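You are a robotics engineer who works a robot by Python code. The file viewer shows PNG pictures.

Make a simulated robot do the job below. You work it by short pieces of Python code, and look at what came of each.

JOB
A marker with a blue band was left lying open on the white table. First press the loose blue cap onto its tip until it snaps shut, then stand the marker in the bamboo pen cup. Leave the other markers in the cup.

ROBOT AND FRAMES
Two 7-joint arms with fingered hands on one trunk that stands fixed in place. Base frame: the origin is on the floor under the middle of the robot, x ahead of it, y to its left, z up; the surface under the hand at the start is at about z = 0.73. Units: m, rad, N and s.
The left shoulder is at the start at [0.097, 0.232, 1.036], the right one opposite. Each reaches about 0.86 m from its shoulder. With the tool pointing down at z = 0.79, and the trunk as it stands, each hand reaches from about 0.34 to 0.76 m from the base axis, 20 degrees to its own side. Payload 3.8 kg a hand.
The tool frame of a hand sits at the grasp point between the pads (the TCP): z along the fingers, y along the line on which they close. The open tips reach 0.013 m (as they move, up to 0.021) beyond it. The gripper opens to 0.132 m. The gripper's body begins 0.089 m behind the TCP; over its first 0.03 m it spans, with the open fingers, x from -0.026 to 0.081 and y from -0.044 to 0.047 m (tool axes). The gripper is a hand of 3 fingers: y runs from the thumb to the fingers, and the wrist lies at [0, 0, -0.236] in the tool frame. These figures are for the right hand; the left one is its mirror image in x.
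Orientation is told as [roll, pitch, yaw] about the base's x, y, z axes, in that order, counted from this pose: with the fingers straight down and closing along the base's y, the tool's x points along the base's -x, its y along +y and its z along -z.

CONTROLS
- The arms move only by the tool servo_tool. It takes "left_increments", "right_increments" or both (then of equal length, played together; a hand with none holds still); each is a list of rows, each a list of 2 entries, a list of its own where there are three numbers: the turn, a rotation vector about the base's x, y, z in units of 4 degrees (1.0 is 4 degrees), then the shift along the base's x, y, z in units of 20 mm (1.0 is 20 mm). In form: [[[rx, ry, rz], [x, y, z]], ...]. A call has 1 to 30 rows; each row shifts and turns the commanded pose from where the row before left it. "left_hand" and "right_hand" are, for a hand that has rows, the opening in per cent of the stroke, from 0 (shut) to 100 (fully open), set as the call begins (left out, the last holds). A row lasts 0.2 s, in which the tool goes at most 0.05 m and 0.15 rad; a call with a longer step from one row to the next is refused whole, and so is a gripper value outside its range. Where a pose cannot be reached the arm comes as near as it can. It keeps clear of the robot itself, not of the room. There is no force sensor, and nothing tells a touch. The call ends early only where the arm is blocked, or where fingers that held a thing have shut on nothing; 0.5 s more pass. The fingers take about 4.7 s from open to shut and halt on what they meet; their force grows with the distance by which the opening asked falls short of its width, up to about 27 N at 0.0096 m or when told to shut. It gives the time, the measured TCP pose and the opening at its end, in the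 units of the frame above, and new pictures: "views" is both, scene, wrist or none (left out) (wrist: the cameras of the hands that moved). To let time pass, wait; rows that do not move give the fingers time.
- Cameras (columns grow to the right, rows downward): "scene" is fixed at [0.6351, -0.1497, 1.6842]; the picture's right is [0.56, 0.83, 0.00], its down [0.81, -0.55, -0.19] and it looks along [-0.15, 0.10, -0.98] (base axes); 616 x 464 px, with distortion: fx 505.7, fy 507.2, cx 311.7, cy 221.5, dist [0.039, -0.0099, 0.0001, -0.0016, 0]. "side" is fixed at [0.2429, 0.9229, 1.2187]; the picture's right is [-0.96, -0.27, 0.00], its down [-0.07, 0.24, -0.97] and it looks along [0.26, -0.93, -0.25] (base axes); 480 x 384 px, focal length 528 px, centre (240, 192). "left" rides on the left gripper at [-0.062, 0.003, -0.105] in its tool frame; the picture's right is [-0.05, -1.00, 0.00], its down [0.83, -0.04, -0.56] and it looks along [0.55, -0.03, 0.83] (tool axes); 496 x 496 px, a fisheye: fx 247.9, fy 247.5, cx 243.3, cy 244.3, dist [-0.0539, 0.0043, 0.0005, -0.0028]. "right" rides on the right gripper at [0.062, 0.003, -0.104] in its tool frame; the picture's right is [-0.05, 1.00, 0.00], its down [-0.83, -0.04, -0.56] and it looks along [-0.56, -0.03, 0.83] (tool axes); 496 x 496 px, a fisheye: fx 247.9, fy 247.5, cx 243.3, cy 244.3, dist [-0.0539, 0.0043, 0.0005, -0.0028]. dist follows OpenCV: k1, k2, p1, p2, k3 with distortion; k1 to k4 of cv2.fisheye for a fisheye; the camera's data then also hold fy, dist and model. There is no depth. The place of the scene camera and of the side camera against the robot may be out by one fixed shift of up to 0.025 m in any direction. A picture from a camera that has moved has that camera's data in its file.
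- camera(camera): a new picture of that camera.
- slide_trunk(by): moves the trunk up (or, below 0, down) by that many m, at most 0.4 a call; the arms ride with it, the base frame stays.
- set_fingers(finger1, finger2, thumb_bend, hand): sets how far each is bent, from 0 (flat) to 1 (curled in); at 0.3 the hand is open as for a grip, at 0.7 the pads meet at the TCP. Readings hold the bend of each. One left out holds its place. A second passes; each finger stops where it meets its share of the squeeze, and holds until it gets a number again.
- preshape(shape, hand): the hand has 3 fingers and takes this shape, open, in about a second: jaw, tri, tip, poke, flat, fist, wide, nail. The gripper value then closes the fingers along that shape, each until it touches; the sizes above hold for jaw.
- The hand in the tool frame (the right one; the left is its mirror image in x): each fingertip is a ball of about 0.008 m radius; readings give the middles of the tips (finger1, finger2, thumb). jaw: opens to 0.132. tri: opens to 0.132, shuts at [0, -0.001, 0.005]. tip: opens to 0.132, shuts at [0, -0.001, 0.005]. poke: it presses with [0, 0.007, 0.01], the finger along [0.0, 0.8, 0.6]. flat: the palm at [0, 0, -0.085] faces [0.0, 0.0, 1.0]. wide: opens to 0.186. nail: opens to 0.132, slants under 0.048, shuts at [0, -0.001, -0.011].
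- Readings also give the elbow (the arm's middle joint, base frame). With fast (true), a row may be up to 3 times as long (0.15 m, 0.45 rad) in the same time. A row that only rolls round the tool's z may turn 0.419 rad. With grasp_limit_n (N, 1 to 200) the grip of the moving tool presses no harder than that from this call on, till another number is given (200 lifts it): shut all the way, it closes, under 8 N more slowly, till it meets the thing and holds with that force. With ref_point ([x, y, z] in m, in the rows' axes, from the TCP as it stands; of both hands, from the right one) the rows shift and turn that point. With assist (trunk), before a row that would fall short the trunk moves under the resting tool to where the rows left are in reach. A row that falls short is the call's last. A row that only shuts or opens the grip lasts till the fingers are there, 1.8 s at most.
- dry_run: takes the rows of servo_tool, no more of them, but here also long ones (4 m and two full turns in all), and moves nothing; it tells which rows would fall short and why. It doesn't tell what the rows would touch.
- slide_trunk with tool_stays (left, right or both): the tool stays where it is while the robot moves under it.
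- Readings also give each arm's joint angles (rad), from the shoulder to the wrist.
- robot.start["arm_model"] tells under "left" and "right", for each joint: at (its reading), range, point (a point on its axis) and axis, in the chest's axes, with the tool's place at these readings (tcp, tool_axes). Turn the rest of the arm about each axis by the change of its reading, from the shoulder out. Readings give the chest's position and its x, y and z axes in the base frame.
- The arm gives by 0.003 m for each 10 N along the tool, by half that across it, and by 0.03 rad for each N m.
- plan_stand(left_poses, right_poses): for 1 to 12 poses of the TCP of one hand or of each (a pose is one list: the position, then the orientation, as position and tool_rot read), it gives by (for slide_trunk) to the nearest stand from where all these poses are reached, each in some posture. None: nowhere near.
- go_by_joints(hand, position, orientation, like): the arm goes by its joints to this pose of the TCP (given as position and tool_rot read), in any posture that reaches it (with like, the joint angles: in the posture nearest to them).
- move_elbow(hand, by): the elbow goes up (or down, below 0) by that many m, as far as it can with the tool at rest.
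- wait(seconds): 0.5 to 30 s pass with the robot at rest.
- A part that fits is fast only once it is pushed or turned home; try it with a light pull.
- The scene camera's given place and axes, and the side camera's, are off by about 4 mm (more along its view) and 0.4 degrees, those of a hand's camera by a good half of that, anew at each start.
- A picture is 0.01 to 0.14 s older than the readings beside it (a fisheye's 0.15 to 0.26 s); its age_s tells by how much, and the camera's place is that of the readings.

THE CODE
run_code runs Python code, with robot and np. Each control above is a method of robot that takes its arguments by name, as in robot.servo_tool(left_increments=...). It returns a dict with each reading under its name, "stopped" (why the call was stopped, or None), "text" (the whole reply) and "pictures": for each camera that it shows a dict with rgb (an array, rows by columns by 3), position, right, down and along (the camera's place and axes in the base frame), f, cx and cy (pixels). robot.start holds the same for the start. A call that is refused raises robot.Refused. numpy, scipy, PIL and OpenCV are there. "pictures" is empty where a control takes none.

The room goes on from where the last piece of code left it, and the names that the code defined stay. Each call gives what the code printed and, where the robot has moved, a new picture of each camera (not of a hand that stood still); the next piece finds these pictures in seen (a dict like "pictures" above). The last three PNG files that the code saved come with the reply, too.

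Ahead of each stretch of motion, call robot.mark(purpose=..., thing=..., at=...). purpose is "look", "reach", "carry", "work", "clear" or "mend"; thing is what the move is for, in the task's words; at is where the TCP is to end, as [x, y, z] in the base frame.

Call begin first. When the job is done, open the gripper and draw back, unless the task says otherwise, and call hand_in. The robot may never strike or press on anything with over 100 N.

Request:
begin()

```text
The code runs in /workdir/runs/start0.
time_s: 0.0
left_position: [0.4155, 0.1389, 1.1103]
left_tool_rot: [0.0, 0.001, 0.001]
left_grip_width: 0.1317
left_shape: jaw
left_bend: [0.3, 0.3, 0.3]
left_fingertips: [[-0.0123, 0.0746, 0.0053], [0.0118, 0.0735, 0.0045], [0.0001, -0.0758, 0.0035]]
left_joint angles: [2.604, 1.152, -1.169, 1.691, -0.942, 2.011, -0.262]
left_elbow: [0.3237, 0.3835, 1.2037]
right_position: [0.5282, -0.3019, 1.0684]
right_tool_rot: [-0.001, 0.0, 0.001]
right_grip_width: 0.1319
right_shape: jaw
right_bend: [0.3, 0.3, 0.3]
right_fingertips: [[0.0116, 0.0741, 0.0056], [-0.0121, 0.0746, 0.0064], [0.0001, -0.0752, 0.0043]]
right_joint angles: [2.482, 1.363, -1.34, 1.401, -1.218, 2.011, 2.239]
right_elbow: [0.3032, -0.4439, 1.1676]
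trunk travel left (down, up): [-0.321, 0.161]
chest position: [0.052, 0.0006, 1.0216]
chest axes: [[0.8553, -0.0002, -0.5181], [0.0002, 1.0, 0.0], [0.5181, -0.0001, 0.8553]]
at 0 s; pictures: scene, right, left, side
```

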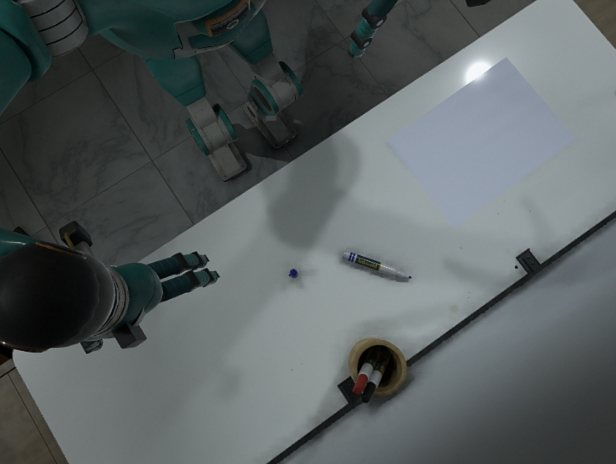

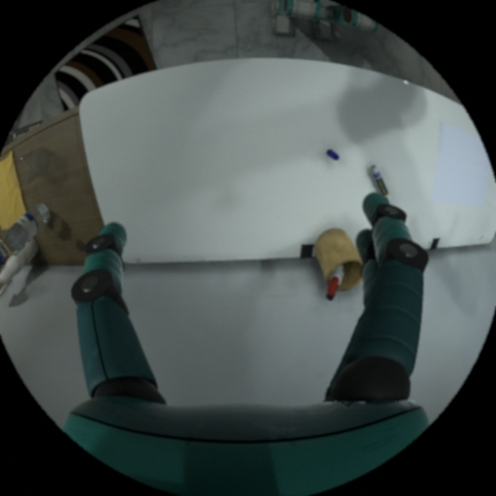

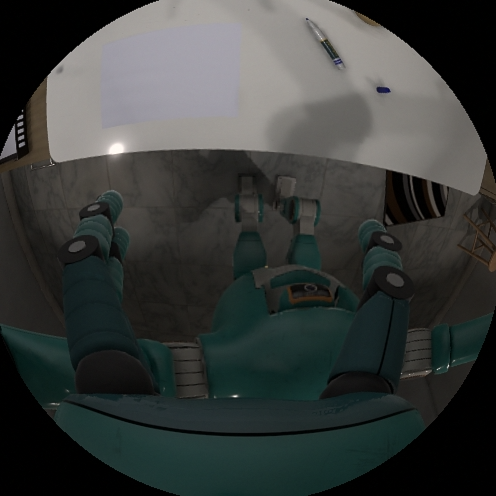

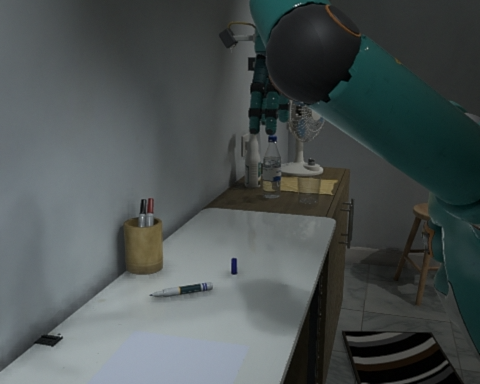

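```python
import cv2, json
from PIL import Image
S=robot.start
print(S.keys())
for k,p in S['pictures'].items():
    print(k,{a:(b if a!='rgb' else b.shape) for a,b in p.items()})
print(S['arm_model'])
def crop(p,box,sc,name,gain=1.0):
    im=p['rgb'] if isinstance(p,dict) else p
    x0,y0,x1,y1=box
    c=np.clip(im[y0:y1,x0:x1].astype(float)*gain,0,255).astype(np.uint8)
    c=cv2.resize(c,None,fx=sc,fy=sc,interpolation=cv2.INTER_CUBIC)
    Image.fromarray(c).save(name)
P=S['pictures']
crop(P['scene'],(270,230,430,410),6,'a.png',1.4)
crop(P['side'],(110,185,260,315),7,'b.png',1.5)
crop(P['left'],(290,0,410,110),8,'c.png',1.4)
```

```text
dict_keys(['stopped', 'text', 'time_s', 'left_position', 'left_tool_rot', 'left_grip_width', 'left_shape', 'left_bend', 'left_fingertips', 'left_joint angles', 'left_elbow', 'right_position', 'right_tool_rot', 'right_grip_width', 'right_shape', 'right_bend', 'right_fingertips', 'right_joint angles', 'right_elbow', 'trunk travel left (down, up)', 'chest position', 'chest axes', 'pictures', 'arm_model'])
scene {'position': array([ 0.6351, -0.1497,  1.6842]), 'right': array([0.562 , 0.8271, 0.    ]), 'down': array([ 0.8127, -0.5522, -0.1862]), 'along': array([-0.154 ,  0.1046, -0.9825]), 'f': 505.7, 'cx': 311.7, 'cy': 221.5, 'fy': 507.2, 'dist': array([ 0.039 , -0.0099,  0.0001, -0.0016,  0.    ]), 'model': 'radial', 'age_s': 0.039, 'rgb': (464, 616, 3)}
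right {'position': array([ 0.4672, -0.2989,  1.1714]), 'right': array([0.0519, 0.9986, 0.0023]), 'down': array([ 0.8298, -0.0444,  0.5563]), 'along': array([ 0.5556, -0.0269, -0.831 ]), 'f': 247.9, 'cx': 243.3, 'cy': 244.3, 'fy': 247.5, 'dist': array([-0.0539,  0.0043,  0.0005, -0.0028]), 'model': 'fisheye', 'age_s': 0.21, 'rgb': (496, 496, 3)}
left {'position': array([0.4789, 0.1413, 1.2147]), 'right': array([ 5.230e-02, -9.987e-01,  3.000e-04]), 'down': array([-0.83  , -0.0432,  0.556 ]), 'along': array([-0.5552, -0.0293, -0.8312]), 'f': 247.9, 'cx': 243.3, 'cy': 244.3, 'fy': 247.5, 'dist': array([-0.0539,  0.0043,  0.0005, -0.0028]), 'model': 'fisheye', 'age_s': 0.216, 'rgb': (496, 496, 3)}
side {'position': array([0.2429, 0.9229, 1.2187]), 'right': array([-0.9631, -0.2692,  0.    ]), 'down': array([-0.0672,  0.2403, -0.9684]), 'along': array([ 0.2607, -0.9326, -0.2495]), 'f': 527.5, 'cx': 240.0, 'cy': 192.0, 'age_s': 0.043, 'rgb': (384, 480, 3)}
{'left': {'at': [2.60386, 1.15209, -1.17007, 1.69122, -0.94178, 2.00992, -0.26093], 'range': [[-1.15192, 2.96706], [-0.40143, 2.56563], [-2.56563, 2.56563], [0.03491, 2.51327], [-2.86234, 2.86234], [-2.00713, 2.00713], [-3.00197, 3.00197]], 'point': [[0.02, 0.1739, 0.0], [0.0305, 0.2317, 0.0362], [0.0631, 0.2851, 0.11], [0.1398, 0.3856, 0.2993], [0.1478, 0.3156, 0.3699], [0.1436, 0.1386, 0.4679], [0.1721, 0.1386, 0.4209]], 'axis': [[0.0, -0.9553, -0.2955], [-0.8589, -0.1514, 0.4893], [-0.3372, -0.5519, -0.7627], [0.9412, -0.1805, -0.2855], [0.0208, 0.8745, -0.4846], [0.8264, 0.2577, 0.5006], [-0.5181, 0.0, 0.8553]], 'slides': [False, False, False, False, False, False, False], 'tcp': [0.266, 0.1386, 0.2658], 'tool_axes': [[-0.8553, 0.0003, -0.5181], [0.0002, 1.0, 0.0001], [0.5181, 0.0, -0.8553]]}, 'right': {'at': [2.48168, 1.3631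, -1.34076, 1.40132, -1.21807, 2.00992, 2.23908], 'range': [[-1.15192, 2.96706], [-0.40143, 2.56563], [-2.56563, 2.56563], [0.03491, 2.51327], [-2.86234, 2.86234], [-2.00713, 2.00713], [-3.00197, 3.00197]], 'point': [[0.02, -0.1739, 0.0], [0.0325, -0.2321, 0.0349], [0.0613, -0.3019, 0.0954], [0.1387, -0.4442, 0.2553], [0.1826, -0.4153, 0.34], [0.2609, -0.3018, 0.4882], [0.2894, -0.3018, 0.4412]], 'axis': [[0.0, -0.9553, 0.2955], [0.79, -0.1812, -0.5857], [0.2981, -0.7213, 0.6252], [-0.8914, 0.024, 0.4527], [0.3869, 0.5606, 0.7321], [-0.5295, 0.7851, -0.3213], [0.5188, 0.0001, -0.8549]], 'slides': [False, False, False, False, False, False, False], 'tcp': [0.3835, -0.3018, 0.2861], 'tool_axes': [[-0.8549, 0.0002, -0.5188], [0.0002, 1.0, 0.0002], [0.5188, 0.0001, -0.8549]]}}
at 0 s; pictures: a.png, b.png, c.png
```

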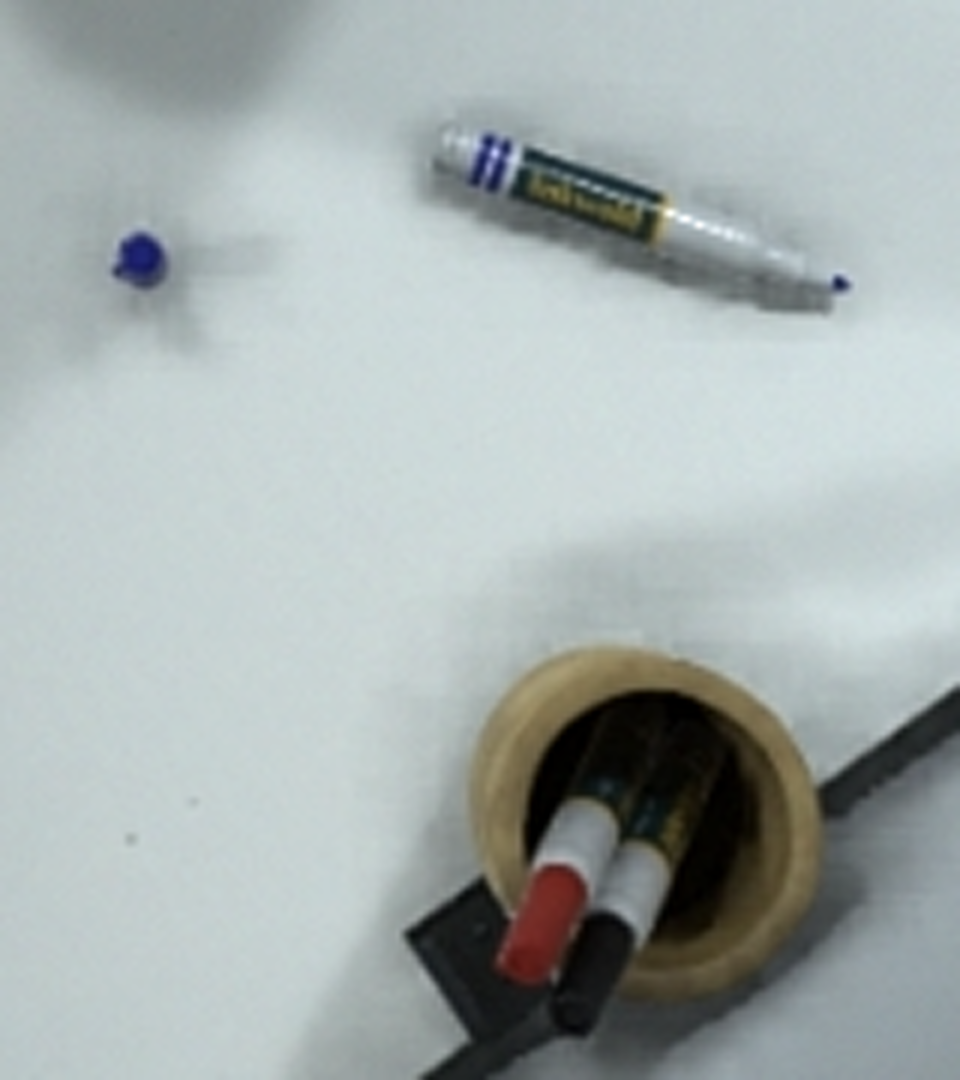

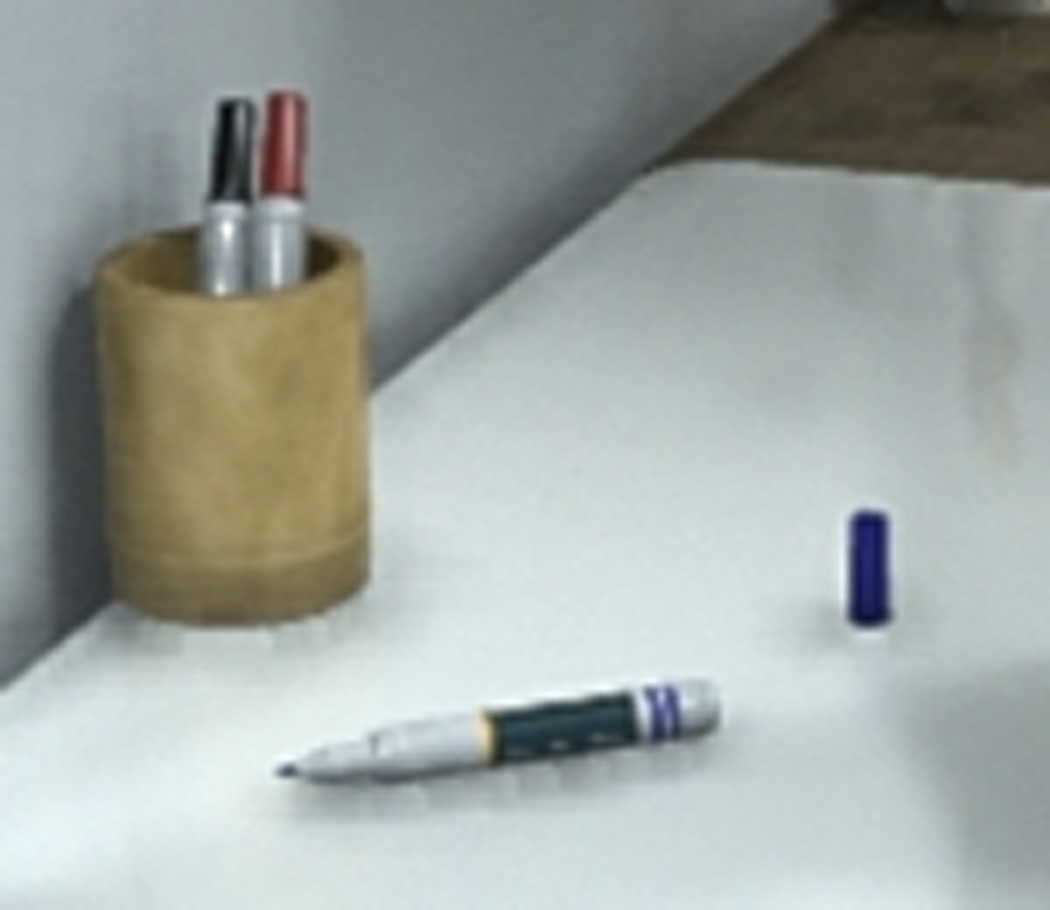

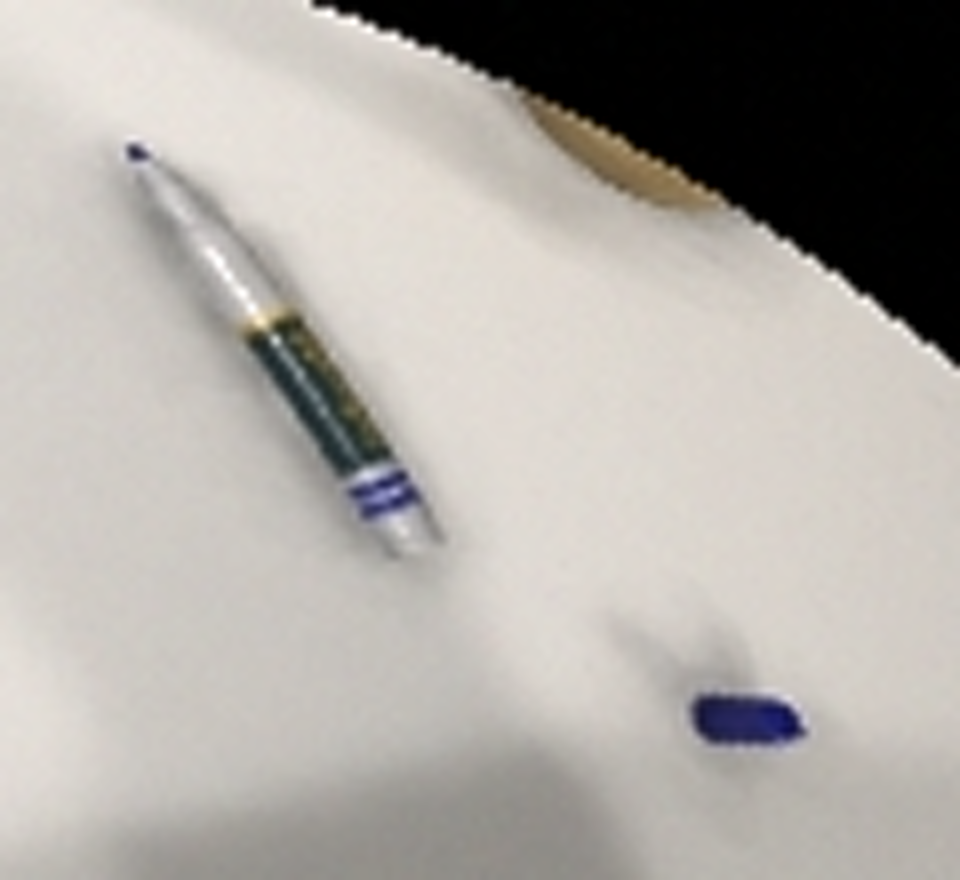

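```python
def snap(cam,n=1):
    ims=[]
    for i in range(n):
        r=robot.camera(camera=cam); p=r['pictures'][cam]; ims.append(p['rgb'].astype(float))
    q=dict(p); q['rgbf']=np.mean(ims,0); q['rgb']=np.clip(q['rgbf']+.5,0,255).astype(np.uint8)
    return q
def KD(p):
    K=np.array([[p['f'],0,p['cx']],[0,p.get('fy',p['f']),p['cy']],[0,0,1.]])
    return K,np.array(p.get('dist',np.zeros(5)),float)
def Rcam(p):
    R=np.array([p['right'],p['down'],p['along']],float).T
    u,s,vt=np.linalg.svd(R); return u@vt
def ray(p,uv):
    K,D=KD(p); a=np.array(uv,float).reshape(1,1,2)
    if p.get('model')=='fisheye': n=cv2.fisheye.undistortPoints(a,K,D).ravel()
    else: n=cv2.undistortPoints(a,K,D).ravel()
    d=Rcam(p)@np.array([n[0],n[1],1]); return np.array(p['position'],float),d/np.linalg.norm(d)
def proj(p,X):
    K,D=KD(p); X=np.atleast_2d(X).astype(float); Y=(X-p['position'])@Rcam(p)
    if p.get('model')=='fisheye': uv,_=cv2.fisheye.projectPoints(Y.reshape(-1,1,3),np.zeros(3),np.zeros(3),K,D)
    else: uv,_=cv2.projectPoints(Y,np.zeros(3),np.zeros(3),K,D)
    return uv.reshape(-1,2)
def onz(p,uv,z):
    o,d=ray(p,uv); return o+d*(z-o[2])/d[2]
def tri(rs):
    A=np.zeros((3,3));b=np.zeros(3)
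    for o,d in rs:
        M=np.eye(3)-np.outer(d,d);A+=M;b+=M@o
    X=np.linalg.solve(A,b)
    return X,[np.linalg.norm(np.cross(X-o,d)) for o,d in rs]
np.set_printoptions(precision=4,suppress=True)
P0={c:snap(c,8) for c in ['scene','side','left','right']}
crop(P0['scene'],(280,260,310,290),30,'a.png',1.6)
crop(P0['side'],(220,250,250,280),30,'b.png',1.7)
crop(P0['right'],(315,135,405,205),11,'c.png',1.4)
```

```text
at 0 s; pictures: a.png, b.png, c.png
```

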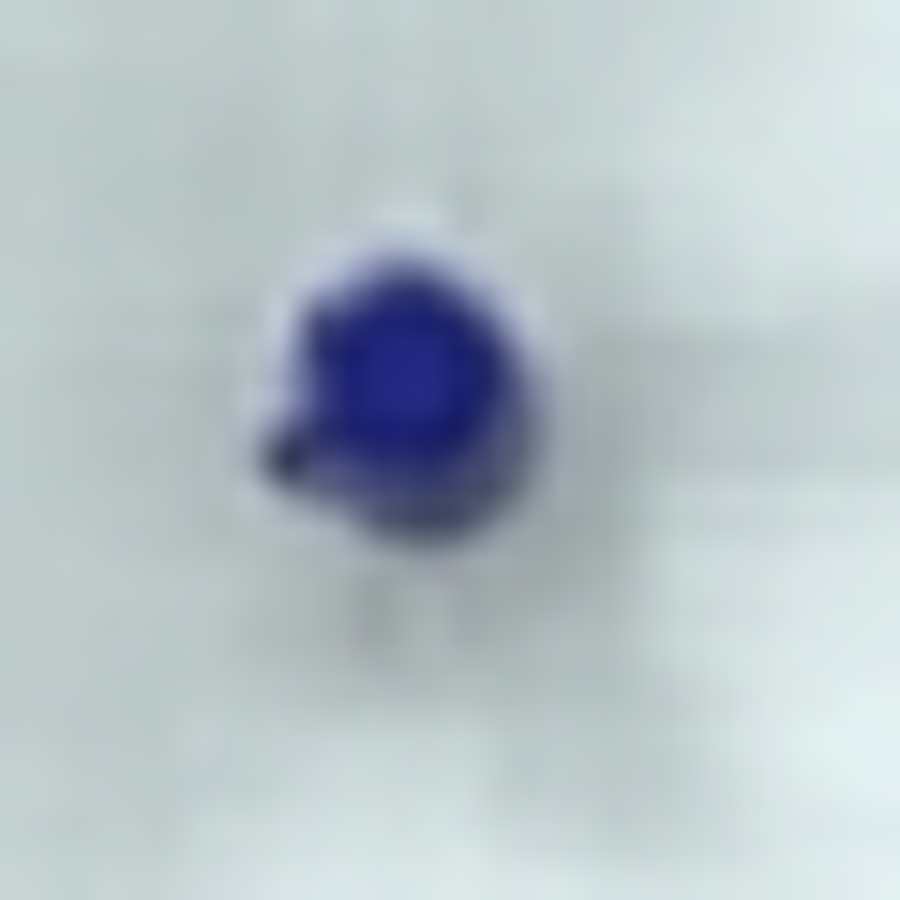

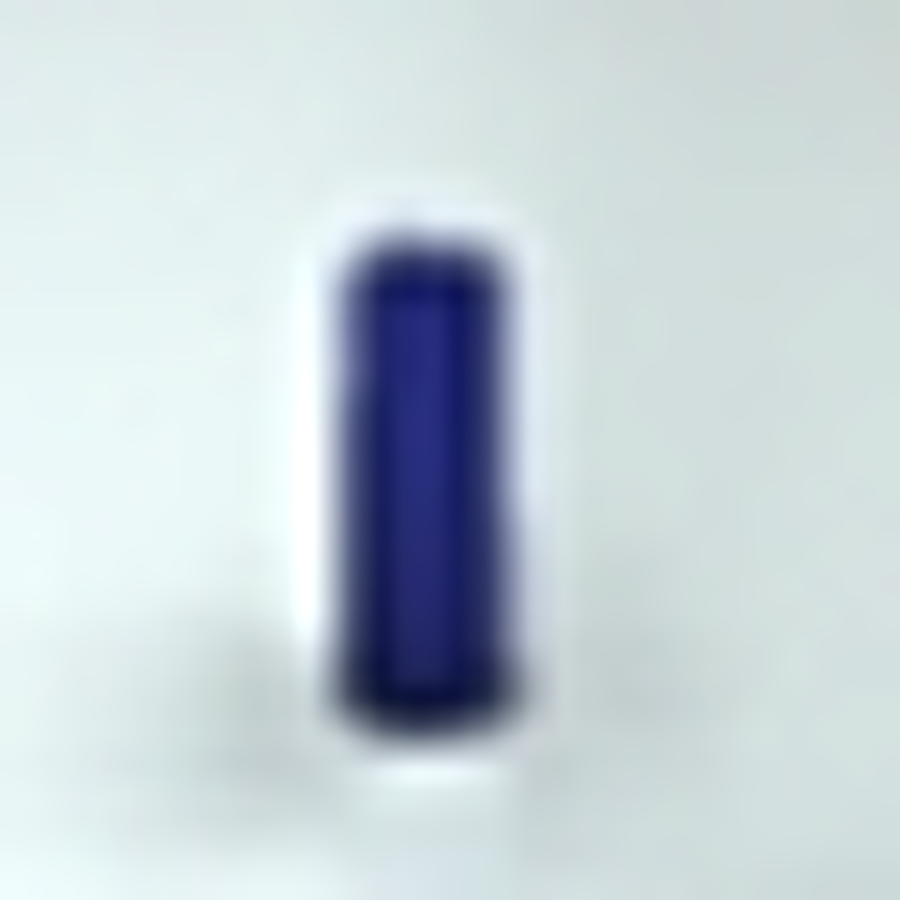

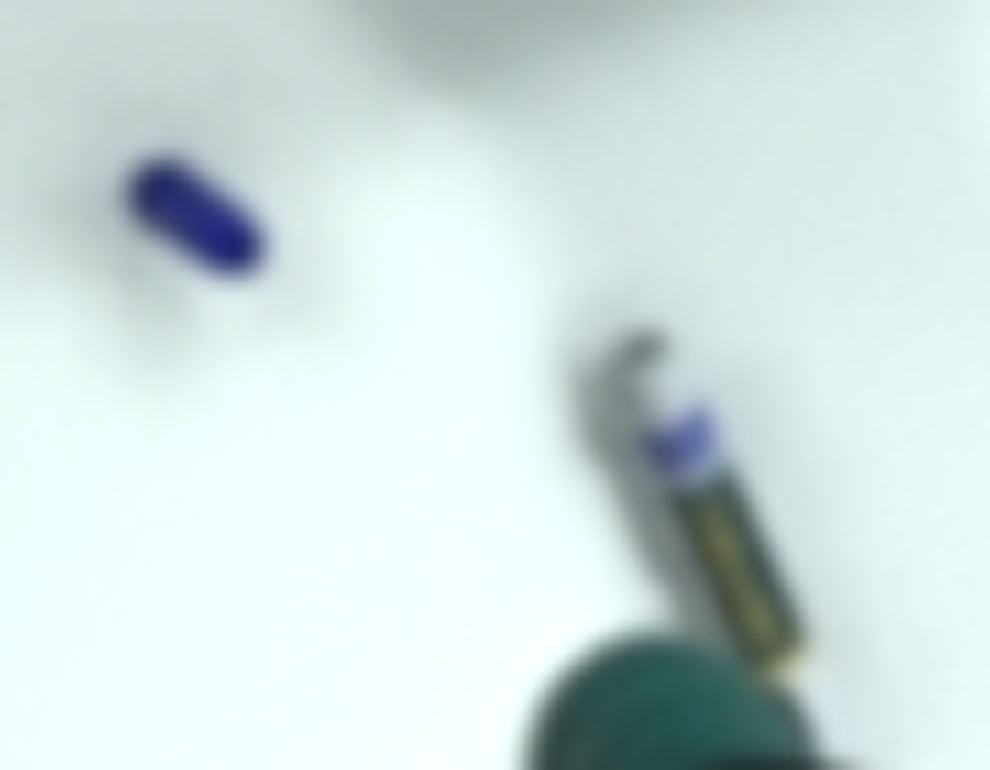

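```python
F={'captop':dict(scene=(293.0,272.2),side=(233.7,258.4),right=(335.9,156.8),left=(386.4,89.5)),
'capbot':dict(scene=(293.5,273.5),side=(233.8,273.2),right=(329.0,152.0),left=(378.9,89.3)),
'band':dict(scene=(351.2,256.7),side=(204.2,286.1),left=(337.6,61.4),right=(376.6,174.8)),
'yellow':dict(scene=(379.7,266.3),side=(179,290),left=(323.3,39.5),right=(386,195)),
'tip':dict(scene=(409.7,276.8),side=(150.5,294.6),left=(306.4,18.5))}
for k,f in F.items():
    print(k)
    print('  fixed',tri([ray(P0[c],f[c]) for c in ['scene','side']]))
    if 'right' in f: print('  hands',tri([ray(P0[c],f[c]) for c in ['left','right']]))
    for c in f: print('   ',c,onz(P0[c],f[c],{'captop':0.766,'capbot':0.73}.get(k,0.738)))
crop(P0['right'],(295,215,385,310),10,'a.png',1.4)
crop(P0['scene'],(330,235,420,295),12,'b.png',1.4)
crop(P0['side'],(140,270,225,310),13,'c.png',1.5)
```

```text
captop
  fixed (array([ 0.5516, -0.1324,  0.783 ]), [np.float64(0.0007978686762031745), np.float64(0.0007978686762030383)])
  hands (array([ 0.5622, -0.1393,  0.7603]), [np.float64(0.0025130748461706922), np.float64(0.0025130748461708228)])
    scene [ 0.5493 -0.1324  0.766 ]
    side [ 0.5644 -0.1731  0.766 ]
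    right [ 0.5635 -0.1415  0.766 ]
    left [ 0.5587 -0.1354  0.766 ]
capbot
  fixed (array([ 0.5511, -0.1322,  0.7477]), [np.float64(0.0011018557017238213), np.float64(0.001101855701723711)])
  hands (array([ 0.5619, -0.1408,  0.7256]), [np.float64(0.002137081046765962), np.float64(0.0021370810467658723)])
    scene [ 0.5485 -0.1323  0.73  ]
    side [ 0.5637 -0.1714  0.73  ]
    right [ 0.5631 -0.1424  0.73  ]
    left [ 0.559  -0.1379  0.73  ]
band
  fixed (array([ 0.5853, -0.0278,  0.7581]), [np.float64(0.00020200313529759176), np.float64(0.0002020031352976789)])
  hands (array([ 0.5973, -0.035 ,  0.7384]), [np.float64(0.004222946273546916), np.float64(0.0042229462735466905)])
    scene [ 0.584  -0.0253  0.738 ]
    side [ 0.6004 -0.0692  0.738 ]
    left [ 0.5931 -0.0344  0.738 ]
    right [ 0.6019 -0.0343  0.738 ]
yellow
  fixed (array([0.6285, 0.005 , 0.7586]), [np.float64(0.0003757068142261346), np.float64(0.0003757068142259615)])
  hands (array([ 0.6409, -0.0031,  0.74  ]), [np.float64(0.0041486229726886105), np.float64(0.004148622972688514)])
    scene [0.6287 0.0085 0.738 ]
    side [ 0.6454 -0.0363  0.738 ]
    left [ 0.6372 -0.0029  0.738 ]
    right [ 0.6462 -0.001   0.738 ]
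tip
  fixed (array([0.6751, 0.0393, 0.7582]), [np.float64(4.1553797739016955e-05), np.float64(4.1553797739128174e-05)])
    scene [0.676  0.0434 0.738 ]
    side [0.6941 0.0005 0.738 ]
    left [0.682  0.0319 0.738 ]
at 0 s; pictures: a.png, b.png, c.png
```

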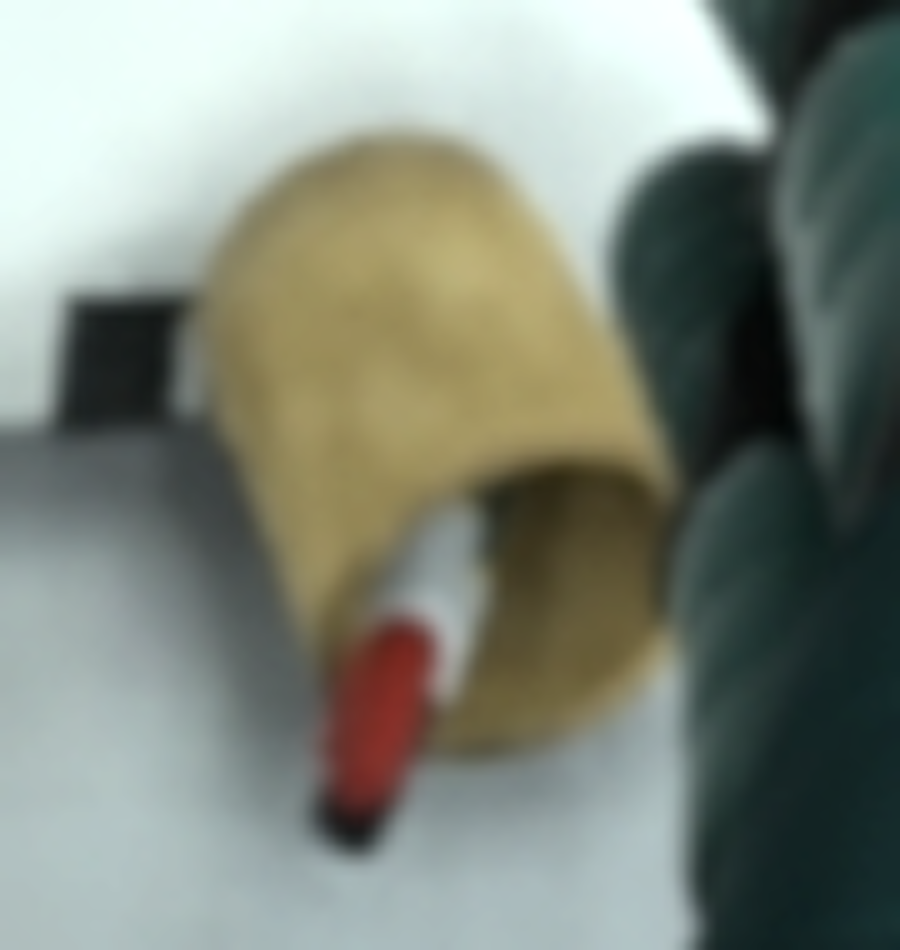

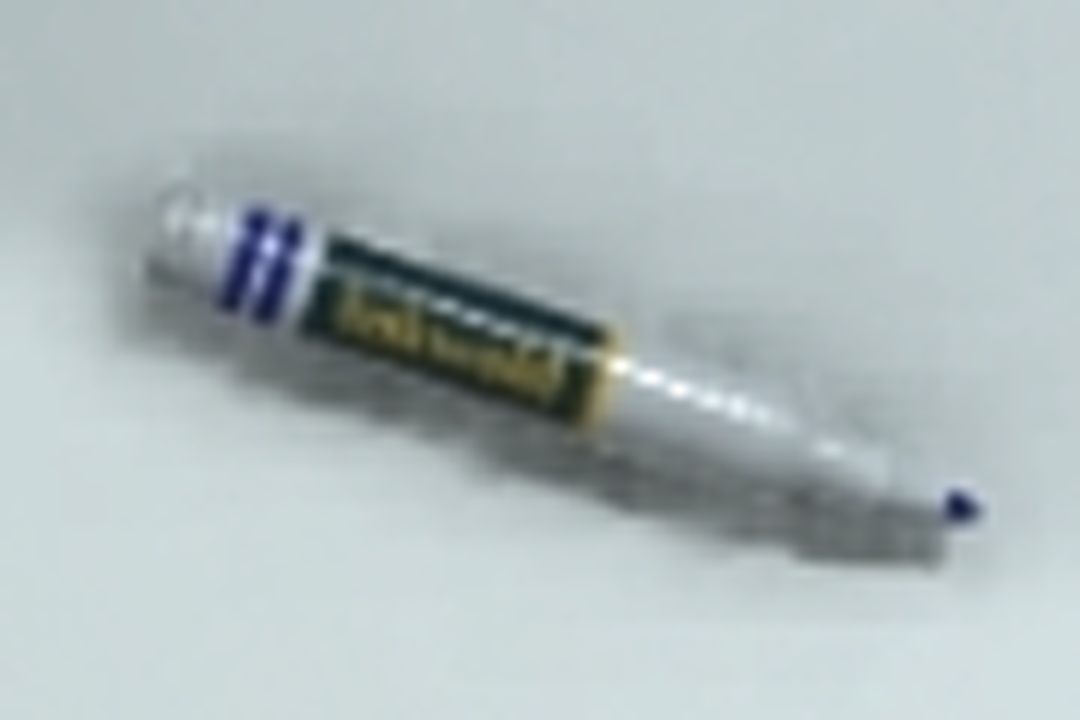

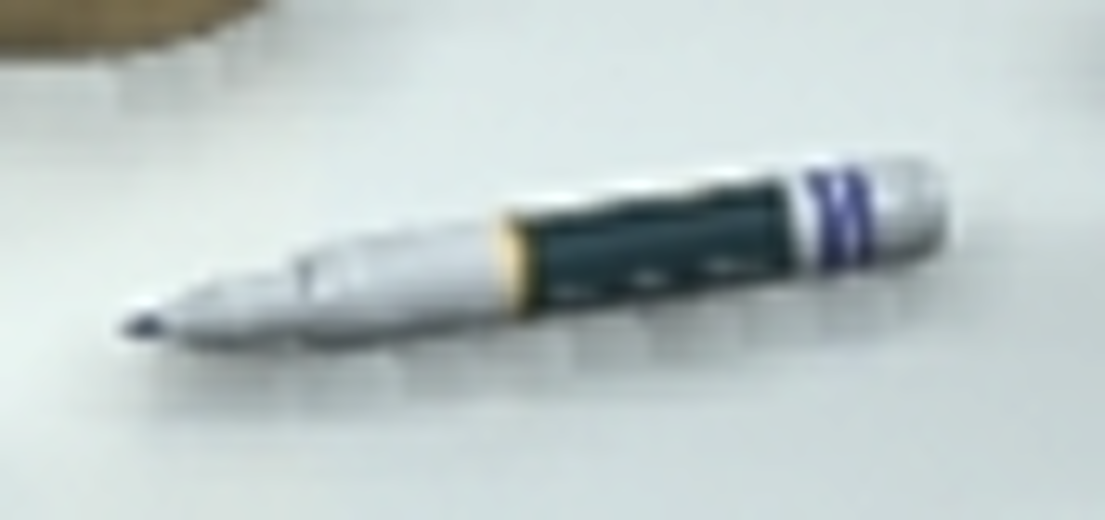

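```python
from scipy.spatial.transform import Rotation as Ro
from scipy.optimize import least_squares
SH=np.array([0.011,-0.0075,-0.0205])
def fix(p):
    q=dict(p); q['position']=np.array(p['position'])+SH; return q
sc,sd=fix(P0['scene']),fix(P0['side'])
print('rim centre',tri([ray(sc,(379.5,368.3)),ray(sd,(143.0,222.5))]))
print('cup foot front',onz(sd,(144,273.5),0.728))
print('red top',tri([ray(sc,(357.2,390)),ray(sd,(150.5,198.5))]))
print('black top',tri([ray(sc,(365.3,398.2)),ray(sd,(143.3,199.5))]))
print('near edge',onz(sc,(300,160),.728),onz(sc,(440,72),.728))
print('far edge',onz(sc,(480,308),.728),onz(sc,(300,438),.728),onz(sc,(600,222),.728))
print('rear',tri([ray(sc,(342.7,254.0)),ray(sd,(211.5,285.3))]),'tipend',tri([ray(sc,(411.6,277.3)),ray(sd,(148.8,295))]))
R0=np.diag([-1.,1,-1])
def RPY(r,p,y,deg=True): return Ro.from_euler('xyz',[r,p,y],degrees=deg).as_matrix()@R0
def toRPY(R): return Ro.from_matrix(R@R0.T).as_euler('xyz')
def pose(r,h): return np.array(r[h+'_position'],float),RPY(*r[h+'_tool_rot'],deg=False)
def row(a,b):
    return [list(map(float,Ro.from_matrix(b[1]@a[1].T).as_rotvec()/np.radians(4))),list(map(float,(b[0]-a[0])/0.02))]
def rows_of(ps): return [row(a,b) for a,b in zip(ps[:-1],ps[1:])]
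cmd={h:pose(S,h) for h in ['left','right']}
V=lambda *a: np.array(a,float)
Lp=[cmd['left'],(V(0.64,-0.002,0.82),RPY(0,0,36.8)),(V(0.64,-0.002,0.745),RPY(0,0,36.8)),(V(0.64,-0.002,0.82),RPY(0,0,36.8)),(V(0.56,-0.03,0.85),RPY(0,-90,-26)),(V(0.56,-0.05,0.80),RPY(0,-90,-26))]
Rp=[cmd['right'],(V(0.562,-0.14,0.84),RPY(0,0,64)),(V(0.562,-0.14,0.75),RPY(0,0,64)),(V(0.562,-0.16,0.90),RPY(0,0,64)),(V(0.562,-0.14,0.92),RPY(0,0,64)),(V(0.56,-0.05,0.86),RPY(0,0,64))]
print(robot.dry_run(left_increments=rows_of(Lp),right_increments=rows_of(Rp))['text'])
Rp2=Rp+[(V(0.6,-0.06,1.0),RPY(0,-5,50)),(V(0.73,-0.085,0.99),Ro.from_euler('y',-12,degrees=True).as_matrix()@RPY(0,0,20)),(V(0.75,-0.085,0.865),Ro.from_euler('y',-12,degrees=True).as_matrix()@RPY(0,0,20))]
print(robot.dry_run(right_increments=rows_of(Rp2))['text'])
```

```text
rim centre (array([ 0.7689, -0.1131,  0.8367]), [np.float64(0.0014473857873301614), np.float64(0.0014473857873300241)])
cup foot front [ 0.7553 -0.0818  0.728 ]
red top (array([ 0.7696, -0.1603,  0.8801]), [np.float64(0.0005920558091341453), np.float64(0.0005920558091343836)])
black top (array([ 0.7862, -0.157 ,  0.8773]), [np.float64(0.0005108550080670555), np.float64(0.0005108550080669498)])
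near edge [ 0.3873 -0.0086  0.728 ] [0.3936 0.3225 0.728 ]
far edge [0.8033 0.1059 0.728 ] [ 0.8028 -0.2879  0.728 ] [0.8026 0.387  0.728 ]
rear (array([ 0.5836, -0.0452,  0.7366]), [np.float64(0.0003923884909641364), np.float64(0.00039238849096419684)]) tipend (array([0.6888, 0.0341, 0.7376]), [np.float64(4.759050587712493e-06), np.float64(4.759050587581097e-06)])
left hand would fall short: row 4, 5 (row 4: joint 3, 5 at its end (1 is at the shoulder); short by 0.015 m and 0.332 rad; another posture of the arm reaches the last pose; with assist the robot looks for a place from which the rows are in reach)
left fingertips at the last pose, as now bent (base frame): [[0.598, 0.014, 0.813], [0.598, 0.014, 0.789], [0.532, -0.119, 0.8]]
right fingertips at the last pose, as now bent (base frame): [[0.488, -0.028, 0.854], [0.499, -0.007, 0.854], [0.627, -0.083, 0.855]]
right hand would fall short: row 7 (row 7: the arm is stretched; short by 0.01 m and 0.035 rad; another posture of the arm reaches the last pose; with assist the robot looks for a place from which the rows are in reach)
right fingertips at the last pose, as now bent (base frame): [[0.715, -0.019, 0.852], [0.737, -0.011, 0.856], [0.776, -0.155, 0.865]]
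at 0 s; pictures: scene, side
```

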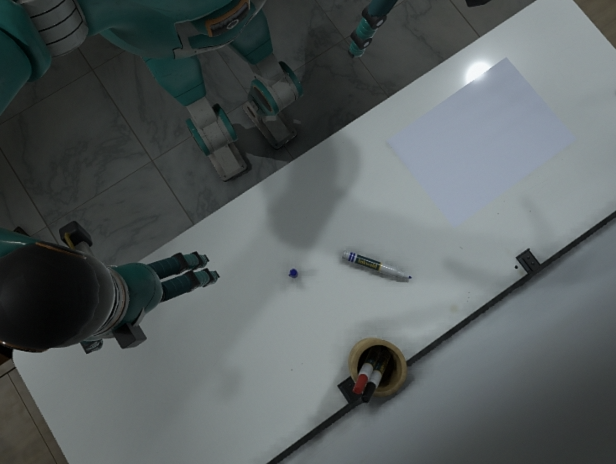

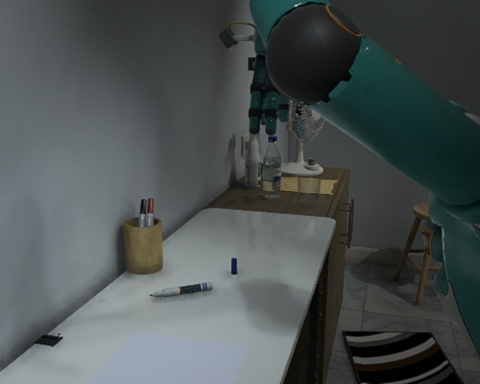

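```python
AM=S['arm_model']
def FK(h,q,st=S,all=False):
    m=AM[h]; Rr=np.eye(3); t=np.zeros(3); pts=[]
    for i in range(7):
        a=np.array(m['axis'][i]);a/=np.linalg.norm(a);p=np.array(m['point'][i])
        pts.append(Rr@p+t)
        Ri=Ro.from_rotvec(a*(q[i]-m['at'][i])).as_matrix()
        t=t+Rr@(p-Ri@p); Rr=Rr@Ri
    C=np.array(st['chest axes']).T; c=np.array(st['chest position'])
    pos=c+C@(Rr@np.array(m['tcp'])+t); R=C@Rr@np.array(m['tool_axes']).T
    return (pos,R,[c+C@p for p in pts]) if all else (pos,R)
print(FK('left',S['left_joint angles'],all=True))
for pitch in [-90,-75,-60]:
  for yaw in [0,-26,-45,-60,-75,-90]:
    for pos in [V(0.58,-0.06,0.80),V(0.58,-0.06,0.86)]:
        t=robot.dry_run(left_increments=rows_of(Lp[:4]+[(pos,RPY(0,pitch,yaw))]))['text'].split('\n')[0]
        print(pitch,yaw,pos,t[:130])
```

```text
(array([0.4172, 0.1392, 1.1115]), array([[-1.    ,  0.0019,  0.0006],
       [ 0.002 ,  1.    ,  0.0002],
       [-0.0006,  0.0002, -1.    ]]), [array([0.0691, 0.1745, 1.0112]), array([0.0969, 0.2323, 1.0368]), array([0.163 , 0.2857, 1.083 ]), array([0.3267, 0.3861, 1.2052]), array([0.37  , 0.3161, 1.2615]), array([0.417 , 0.1392, 1.3477]), array([0.4171, 0.1392, 1.2928])])
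-90 0 [ 0.58 -0.06  0.8 ] every row is in reach
-90 0 [ 0.58 -0.06  0.86] every row is in reach
-90 -26 [ 0.58 -0.06  0.8 ] left hand would fall short: row 4 (row 4: joint 3, 5 at its end (1 is at the shoulder); short by 0.011 m and 0.297 rad; another po
-90 -26 [ 0.58 -0.06  0.86] left hand would fall short: row 4 (row 4: joint 3, 5 at its end (1 is at the shoulder); short by 0.012 m and 0.262 rad; another po
-90 -45 [ 0.58 -0.06  0.8 ] left hand would fall short: row 4 (row 4: joint 5 at its end (1 is at the shoulder); short by 0.03 m and 0.716 rad; another postur
-90 -45 [ 0.58 -0.06  0.86] left hand would fall short: row 4 (row 4: joint 5 at its end (1 is at the shoulder); short by 0.029 m and 0.646 rad; another postu
-90 -60 [ 0.58 -0.06  0.8 ] every row is in reach
-90 -60 [ 0.58 -0.06  0.86] every row is in reach
-90 -75 [ 0.58 -0.06  0.8 ] every row is in reach
-90 -75 [ 0.58 -0.06  0.86] every row is in reach
-90 -90 [ 0.58 -0.06  0.8 ] every row is in reach
-90 -90 [ 0.58 -0.06  0.86] every row is in reach
-75 0 [ 0.58 -0.06  0.8 ] every row is in reach
-75 0 [ 0.58 -0.06  0.86] every row is in reach
-75 -26 [ 0.58 -0.06  0.8 ] left hand would fall short: row 4 (row 4: joint 5 at its end (1 is at the shoulder); short by 0.013 m and 0.244 rad; another postu
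-75 -26 [ 0.58 -0.06  0.86] left hand would fall short: row 4 (row 4: joint 5 at its end (1 is at the shoulder); short by 0.009 m and 0.157 rad; another postu
-75 -45 [ 0.58 -0.06  0.8 ] left hand would fall short: row 4 (row 4: joint 5 at its end (1 is at the shoulder); short by 0.015 m and 0.314 rad; another postu
-75 -45 [ 0.58 -0.06  0.86] every row is in reach
-75 -60 [ 0.58 -0.06  0.8 ] every row is in reach
-75 -60 [ 0.58 -0.06  0.86] every row is in reach
-75 -75 [ 0.58 -0.06  0.8 ] every row is in reach
-75 -75 [ 0.58 -0.06  0.86] every row is in reach
-75 -90 [ 0.58 -0.06  0.8 ] every row is in reach
-75 -90 [ 0.58 -0.06  0.86] every row is in reach
-60 0 [ 0.58 -0.06  0.8 ] every row is in reach
-60 0 [ 0.58 -0.06  0.86] every row is in reach
-60 -26 [ 0.58 -0.06  0.8 ] every row is in reach
-60 -26 [ 0.58 -0.06  0.86] every row is in reach
-60 -45 [ 0.58 -0.06  0.8 ] every row is in reach
-60 -45 [ 0.58 -0.06  0.86] every row is in reach
-60 -60 [ 0.58 -0.06  0.8 ] every row is in reach
-60 -60 [ 0.58 -0.06  0.86] every row is in reach
-60 -75 [ 0.58 -0.06  0.8 ] every row is in reach
-60 -75 [ 0.58 -0.06  0.86] every row is in reach
-60 -90 [ 0.58 -0.06  0.8 ] every row is in reach
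-60 -90 [ 0.58 -0.06  0.86] every row is in reach
at 0 s; pictures: scene, side
```

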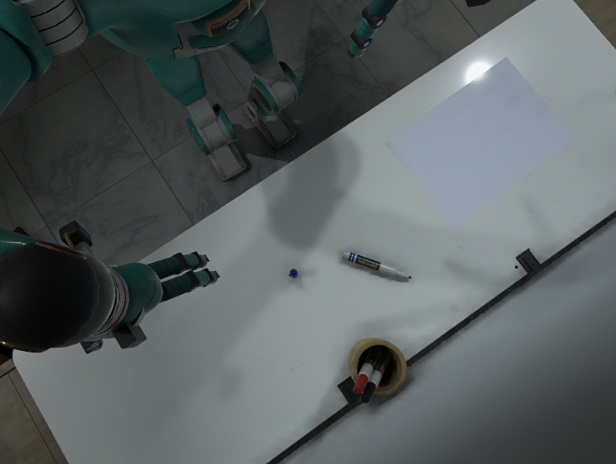

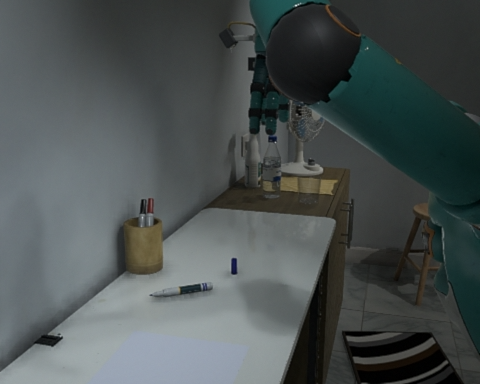

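```python
from scipy.spatial.transform import Slerp
def dense(ps,blend=0.0,n=400):
    # piecewise-linear pose path, corners rounded by smoothing
    L=[max(np.linalg.norm(b[0]-a[0])/0.05,Ro.from_matrix(b[1]@a[1].T).magnitude()/0.15,1e-6) for a,b in zip(ps[:-1],ps[1:])]
    s=np.r_[0,np.cumsum(L)]; u=np.linspace(0,s[-1],n)
    X=np.array([np.interp(u,s,[p[0][k] for p in ps]) for k in range(3)]).T
    Q=Slerp(s,Ro.from_matrix([p[1] for p in ps]))(u).as_quat()
    for i in range(1,n):
        if Q[i]@Q[i-1]<0: Q[i]*=-1
    if blend>0:
        w=int(blend/s[-1]*n); X2=X.copy();Q2=Q.copy()
        for i in range(n):
            k=min(w,i,n-1-i); X2[i]=X[i-k:i+k+1].mean(0); Q2[i]=Q[i-k:i+k+1].mean(0)
        X,Q=X2,Q2
    return X,Q,s[-1]
def path(ps,n,blend=0.8,ease=True):
    X,Q,L=dense(ps,blend); m=len(X)
    t=np.arange(n+1)/n
    if ease:
        v=np.minimum(1,np.minimum((np.arange(n)+.5),(n-np.arange(n)-.5))/(0.3*n)); t=np.r_[0,np.cumsum(v)]/v.sum()
    out=[]
    for a in t*(m-1):
        x=np.array([np.interp(a,np.arange(m),X[:,k]) for k in range(3)]); q=np.array([np.interp(a,np.arange(m),Q[:,k]) for k in range(4)])
        out.append((x,Ro.from_quat(q).as_matrix()))
    return out
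LOG=[]
def show(r,hs=('left','right')):
    print('t',r['time_s'],'stopped',r['stopped'])
    for h in hs:
        p=pose(r,h)
        print(h,p[0],'err mm',np.round((p[0]-cmd[h][0])*1e3,1),'rot err deg',np.round(np.degrees(Ro.from_matrix(p[1]@cmd[h][1].T).as_rotvec()),2),'w',r[h+'_grip_width'],'bend',r[h+'_bend'])
        print('   tips',r[h+'_fingertips'],'q',r[h+'_joint angles'])
def go(n,left=None,right=None,blend=0.8,ease=True,dry=False,quiet=False,**kw):
    a={}
    for h,w in (('left',left),('right',right)):
        if w is not None: a[h+'_increments']=rows_of(path([cmd[h]]+w,n,blend,ease))
    if dry:
        for k,v in a.items():
            v=np.array(v); print(k,'max rot',np.linalg.norm(v[:,0],axis=1).max()*np.radians(4),'max shift',np.linalg.norm(v[:,1],axis=1).max()*.02)
        print(robot.dry_run(**a)['text']); return
    r=robot.servo_tool(**a,**kw)
    for h,w in (('left',left),('right',right)):
        if w is not None: cmd[h]=(w[-1][0].copy(),w[-1][1].copy())
    LOG.append(r)
    if not quiet: show(r)
    if r['stopped']: print(r['text'])
    return r
Lh=(V(0.640,-0.003,0.83),RPY(0,0,37)); Rh=(V(0.562,-0.145,0.85),RPY(0,0,62))
go(16,left=[Lh],right=[Rh],dry=True)
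robot.mark(purpose='reach',thing='marker with a blue band and the loose blue cap',at=[0.640,-0.003,0.745])
r1=go(16,left=[Lh],right=[Rh],left_hand=26,right_hand=26)
P1={c:snap(c,6) for c in ['scene','side','left','right']}
```

```text
left_increments max rot 0.05752617742363988 max shift 0.03445113513348645
right_increments max rot 0.09645542491123674 max shift 0.024181337293155247
every row is in reach
left fingertips at the last pose, as now bent (base frame): [[0.606, 0.063, 0.826], [0.587, 0.048, 0.826], [0.686, -0.064, 0.827]]
right fingertips at the last pose, as now bent (base frame): [[0.491, -0.121, 0.844], [0.502, -0.099, 0.844], [0.628, -0.18, 0.845]]
t 3.6 stopped None
left [ 0.6415 -0.0043  0.8306] err mm [ 1.5 -1.3  0.6] rot err deg [-0.01  0.21  0.01] w 0.0338 bend [0.6, 0.6, 0.59]
   tips [[-0.0116, 0.0245, 0.0045], [0.0115, 0.0251, 0.0048], [0.0003, -0.0261, 0.0039]] q [2.25, 0.456, -1.534, 0.799, -1.321, 1.534, -0.11]
right [ 0.5619 -0.1448  0.8477] err mm [-0.1  0.2 -2.3] rot err deg [-0.05  0.03 -0.18] w 0.0329 bend [0.6, 0.6, 0.6]
   tips [[0.0121, 0.0253, 0.006], [-0.0124, 0.0249, 0.0064], [0.0, -0.0262, 0.0046]] q [2.152, 1.058, -1.415, 1.6, -1.386, 1.545, 1.508]
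at 4 s; pictures: scene, right, left, side
```

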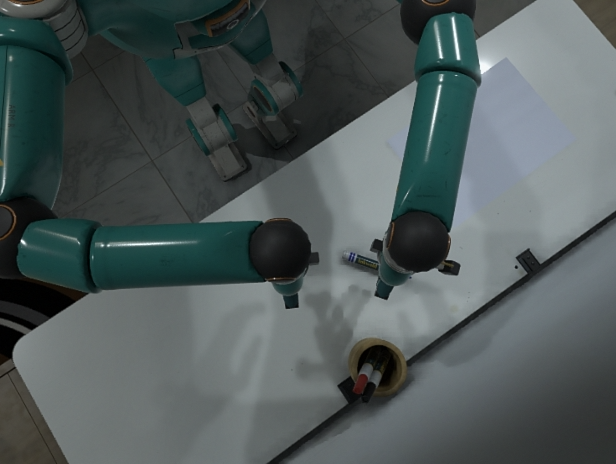

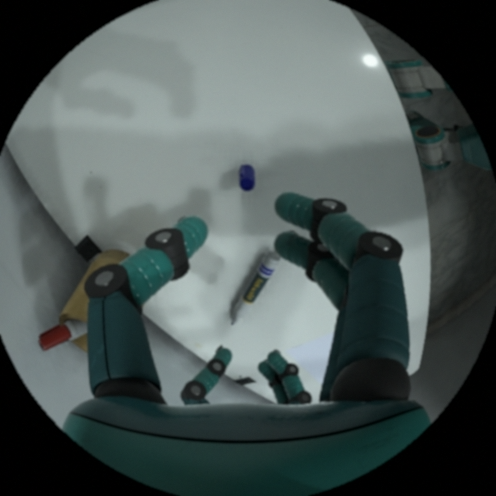

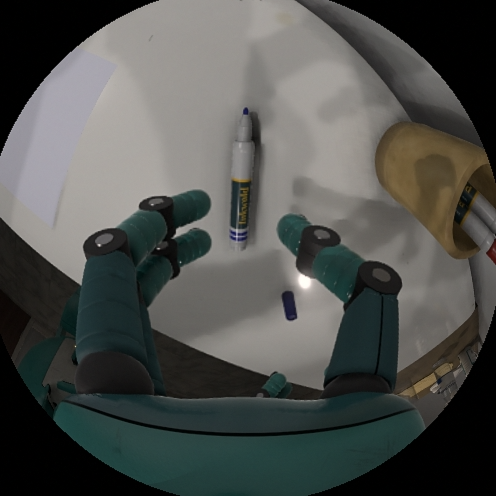

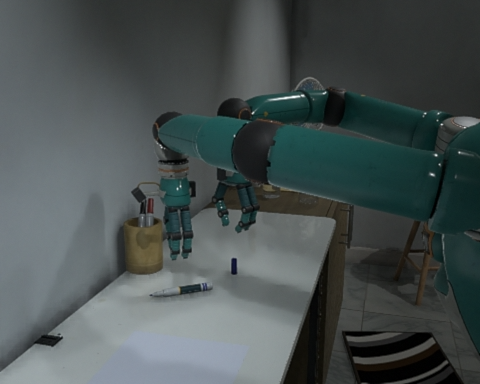

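```python
crop(P1['left'],(160,95,330,330),5,'a.png',1.6)
crop(P1['right'],(160,150,330,335),6,'b.png',1.5)
crop(P1['side'],(120,160,280,310),7,'c.png',1.8)
print(r1['text'])
```

```text
time_s: 3.6
left_position: [0.6415, -0.0043, 0.8306]
left_tool_rot: [0.002, 0.003, 0.646]
left_grip_width: 0.0338
left_shape: jaw
left_bend: [0.6, 0.6, 0.59]
left_fingertips: [[-0.0116, 0.0245, 0.0045], [0.0115, 0.0251, 0.0048], [0.0003, -0.0261, 0.0039]]
left_joint angles: [2.25, 0.456, -1.534, 0.799, -1.321, 1.534, -0.11]
left_elbow: [0.4151, 0.1949, 1.0713]
right_position: [0.5619, -0.1448, 0.8477]
right_tool_rot: [0.0, 0.001, 1.079]
right_grip_width: 0.0329
right_shape: jaw
right_bend: [0.6, 0.6, 0.6]
right_fingertips: [[0.0121, 0.0253, 0.006], [-0.0124, 0.0249, 0.0064], [0.0, -0.0262, 0.0046]]
right_joint angles: [2.152, 1.058, -1.415, 1.6, -1.386, 1.545, 1.508]
right_elbow: [0.3812, -0.3803, 1.0892]
left joints allow a turn about the tool's z of: [2.793, -3.142]
right joints allow a turn about the tool's z of: [1.571, -4.538]
trunk travel left (down, up): [-0.321, 0.161]
chest position: [0.0522, 0.0005, 1.0214]
chest axes: [[0.8551, 0.0, -0.5184], [0.0, 1.0, 0.0001], [0.5184, -0.0001, 0.8551]]
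at 4 s; pictures: a.png, b.png, c.png
```

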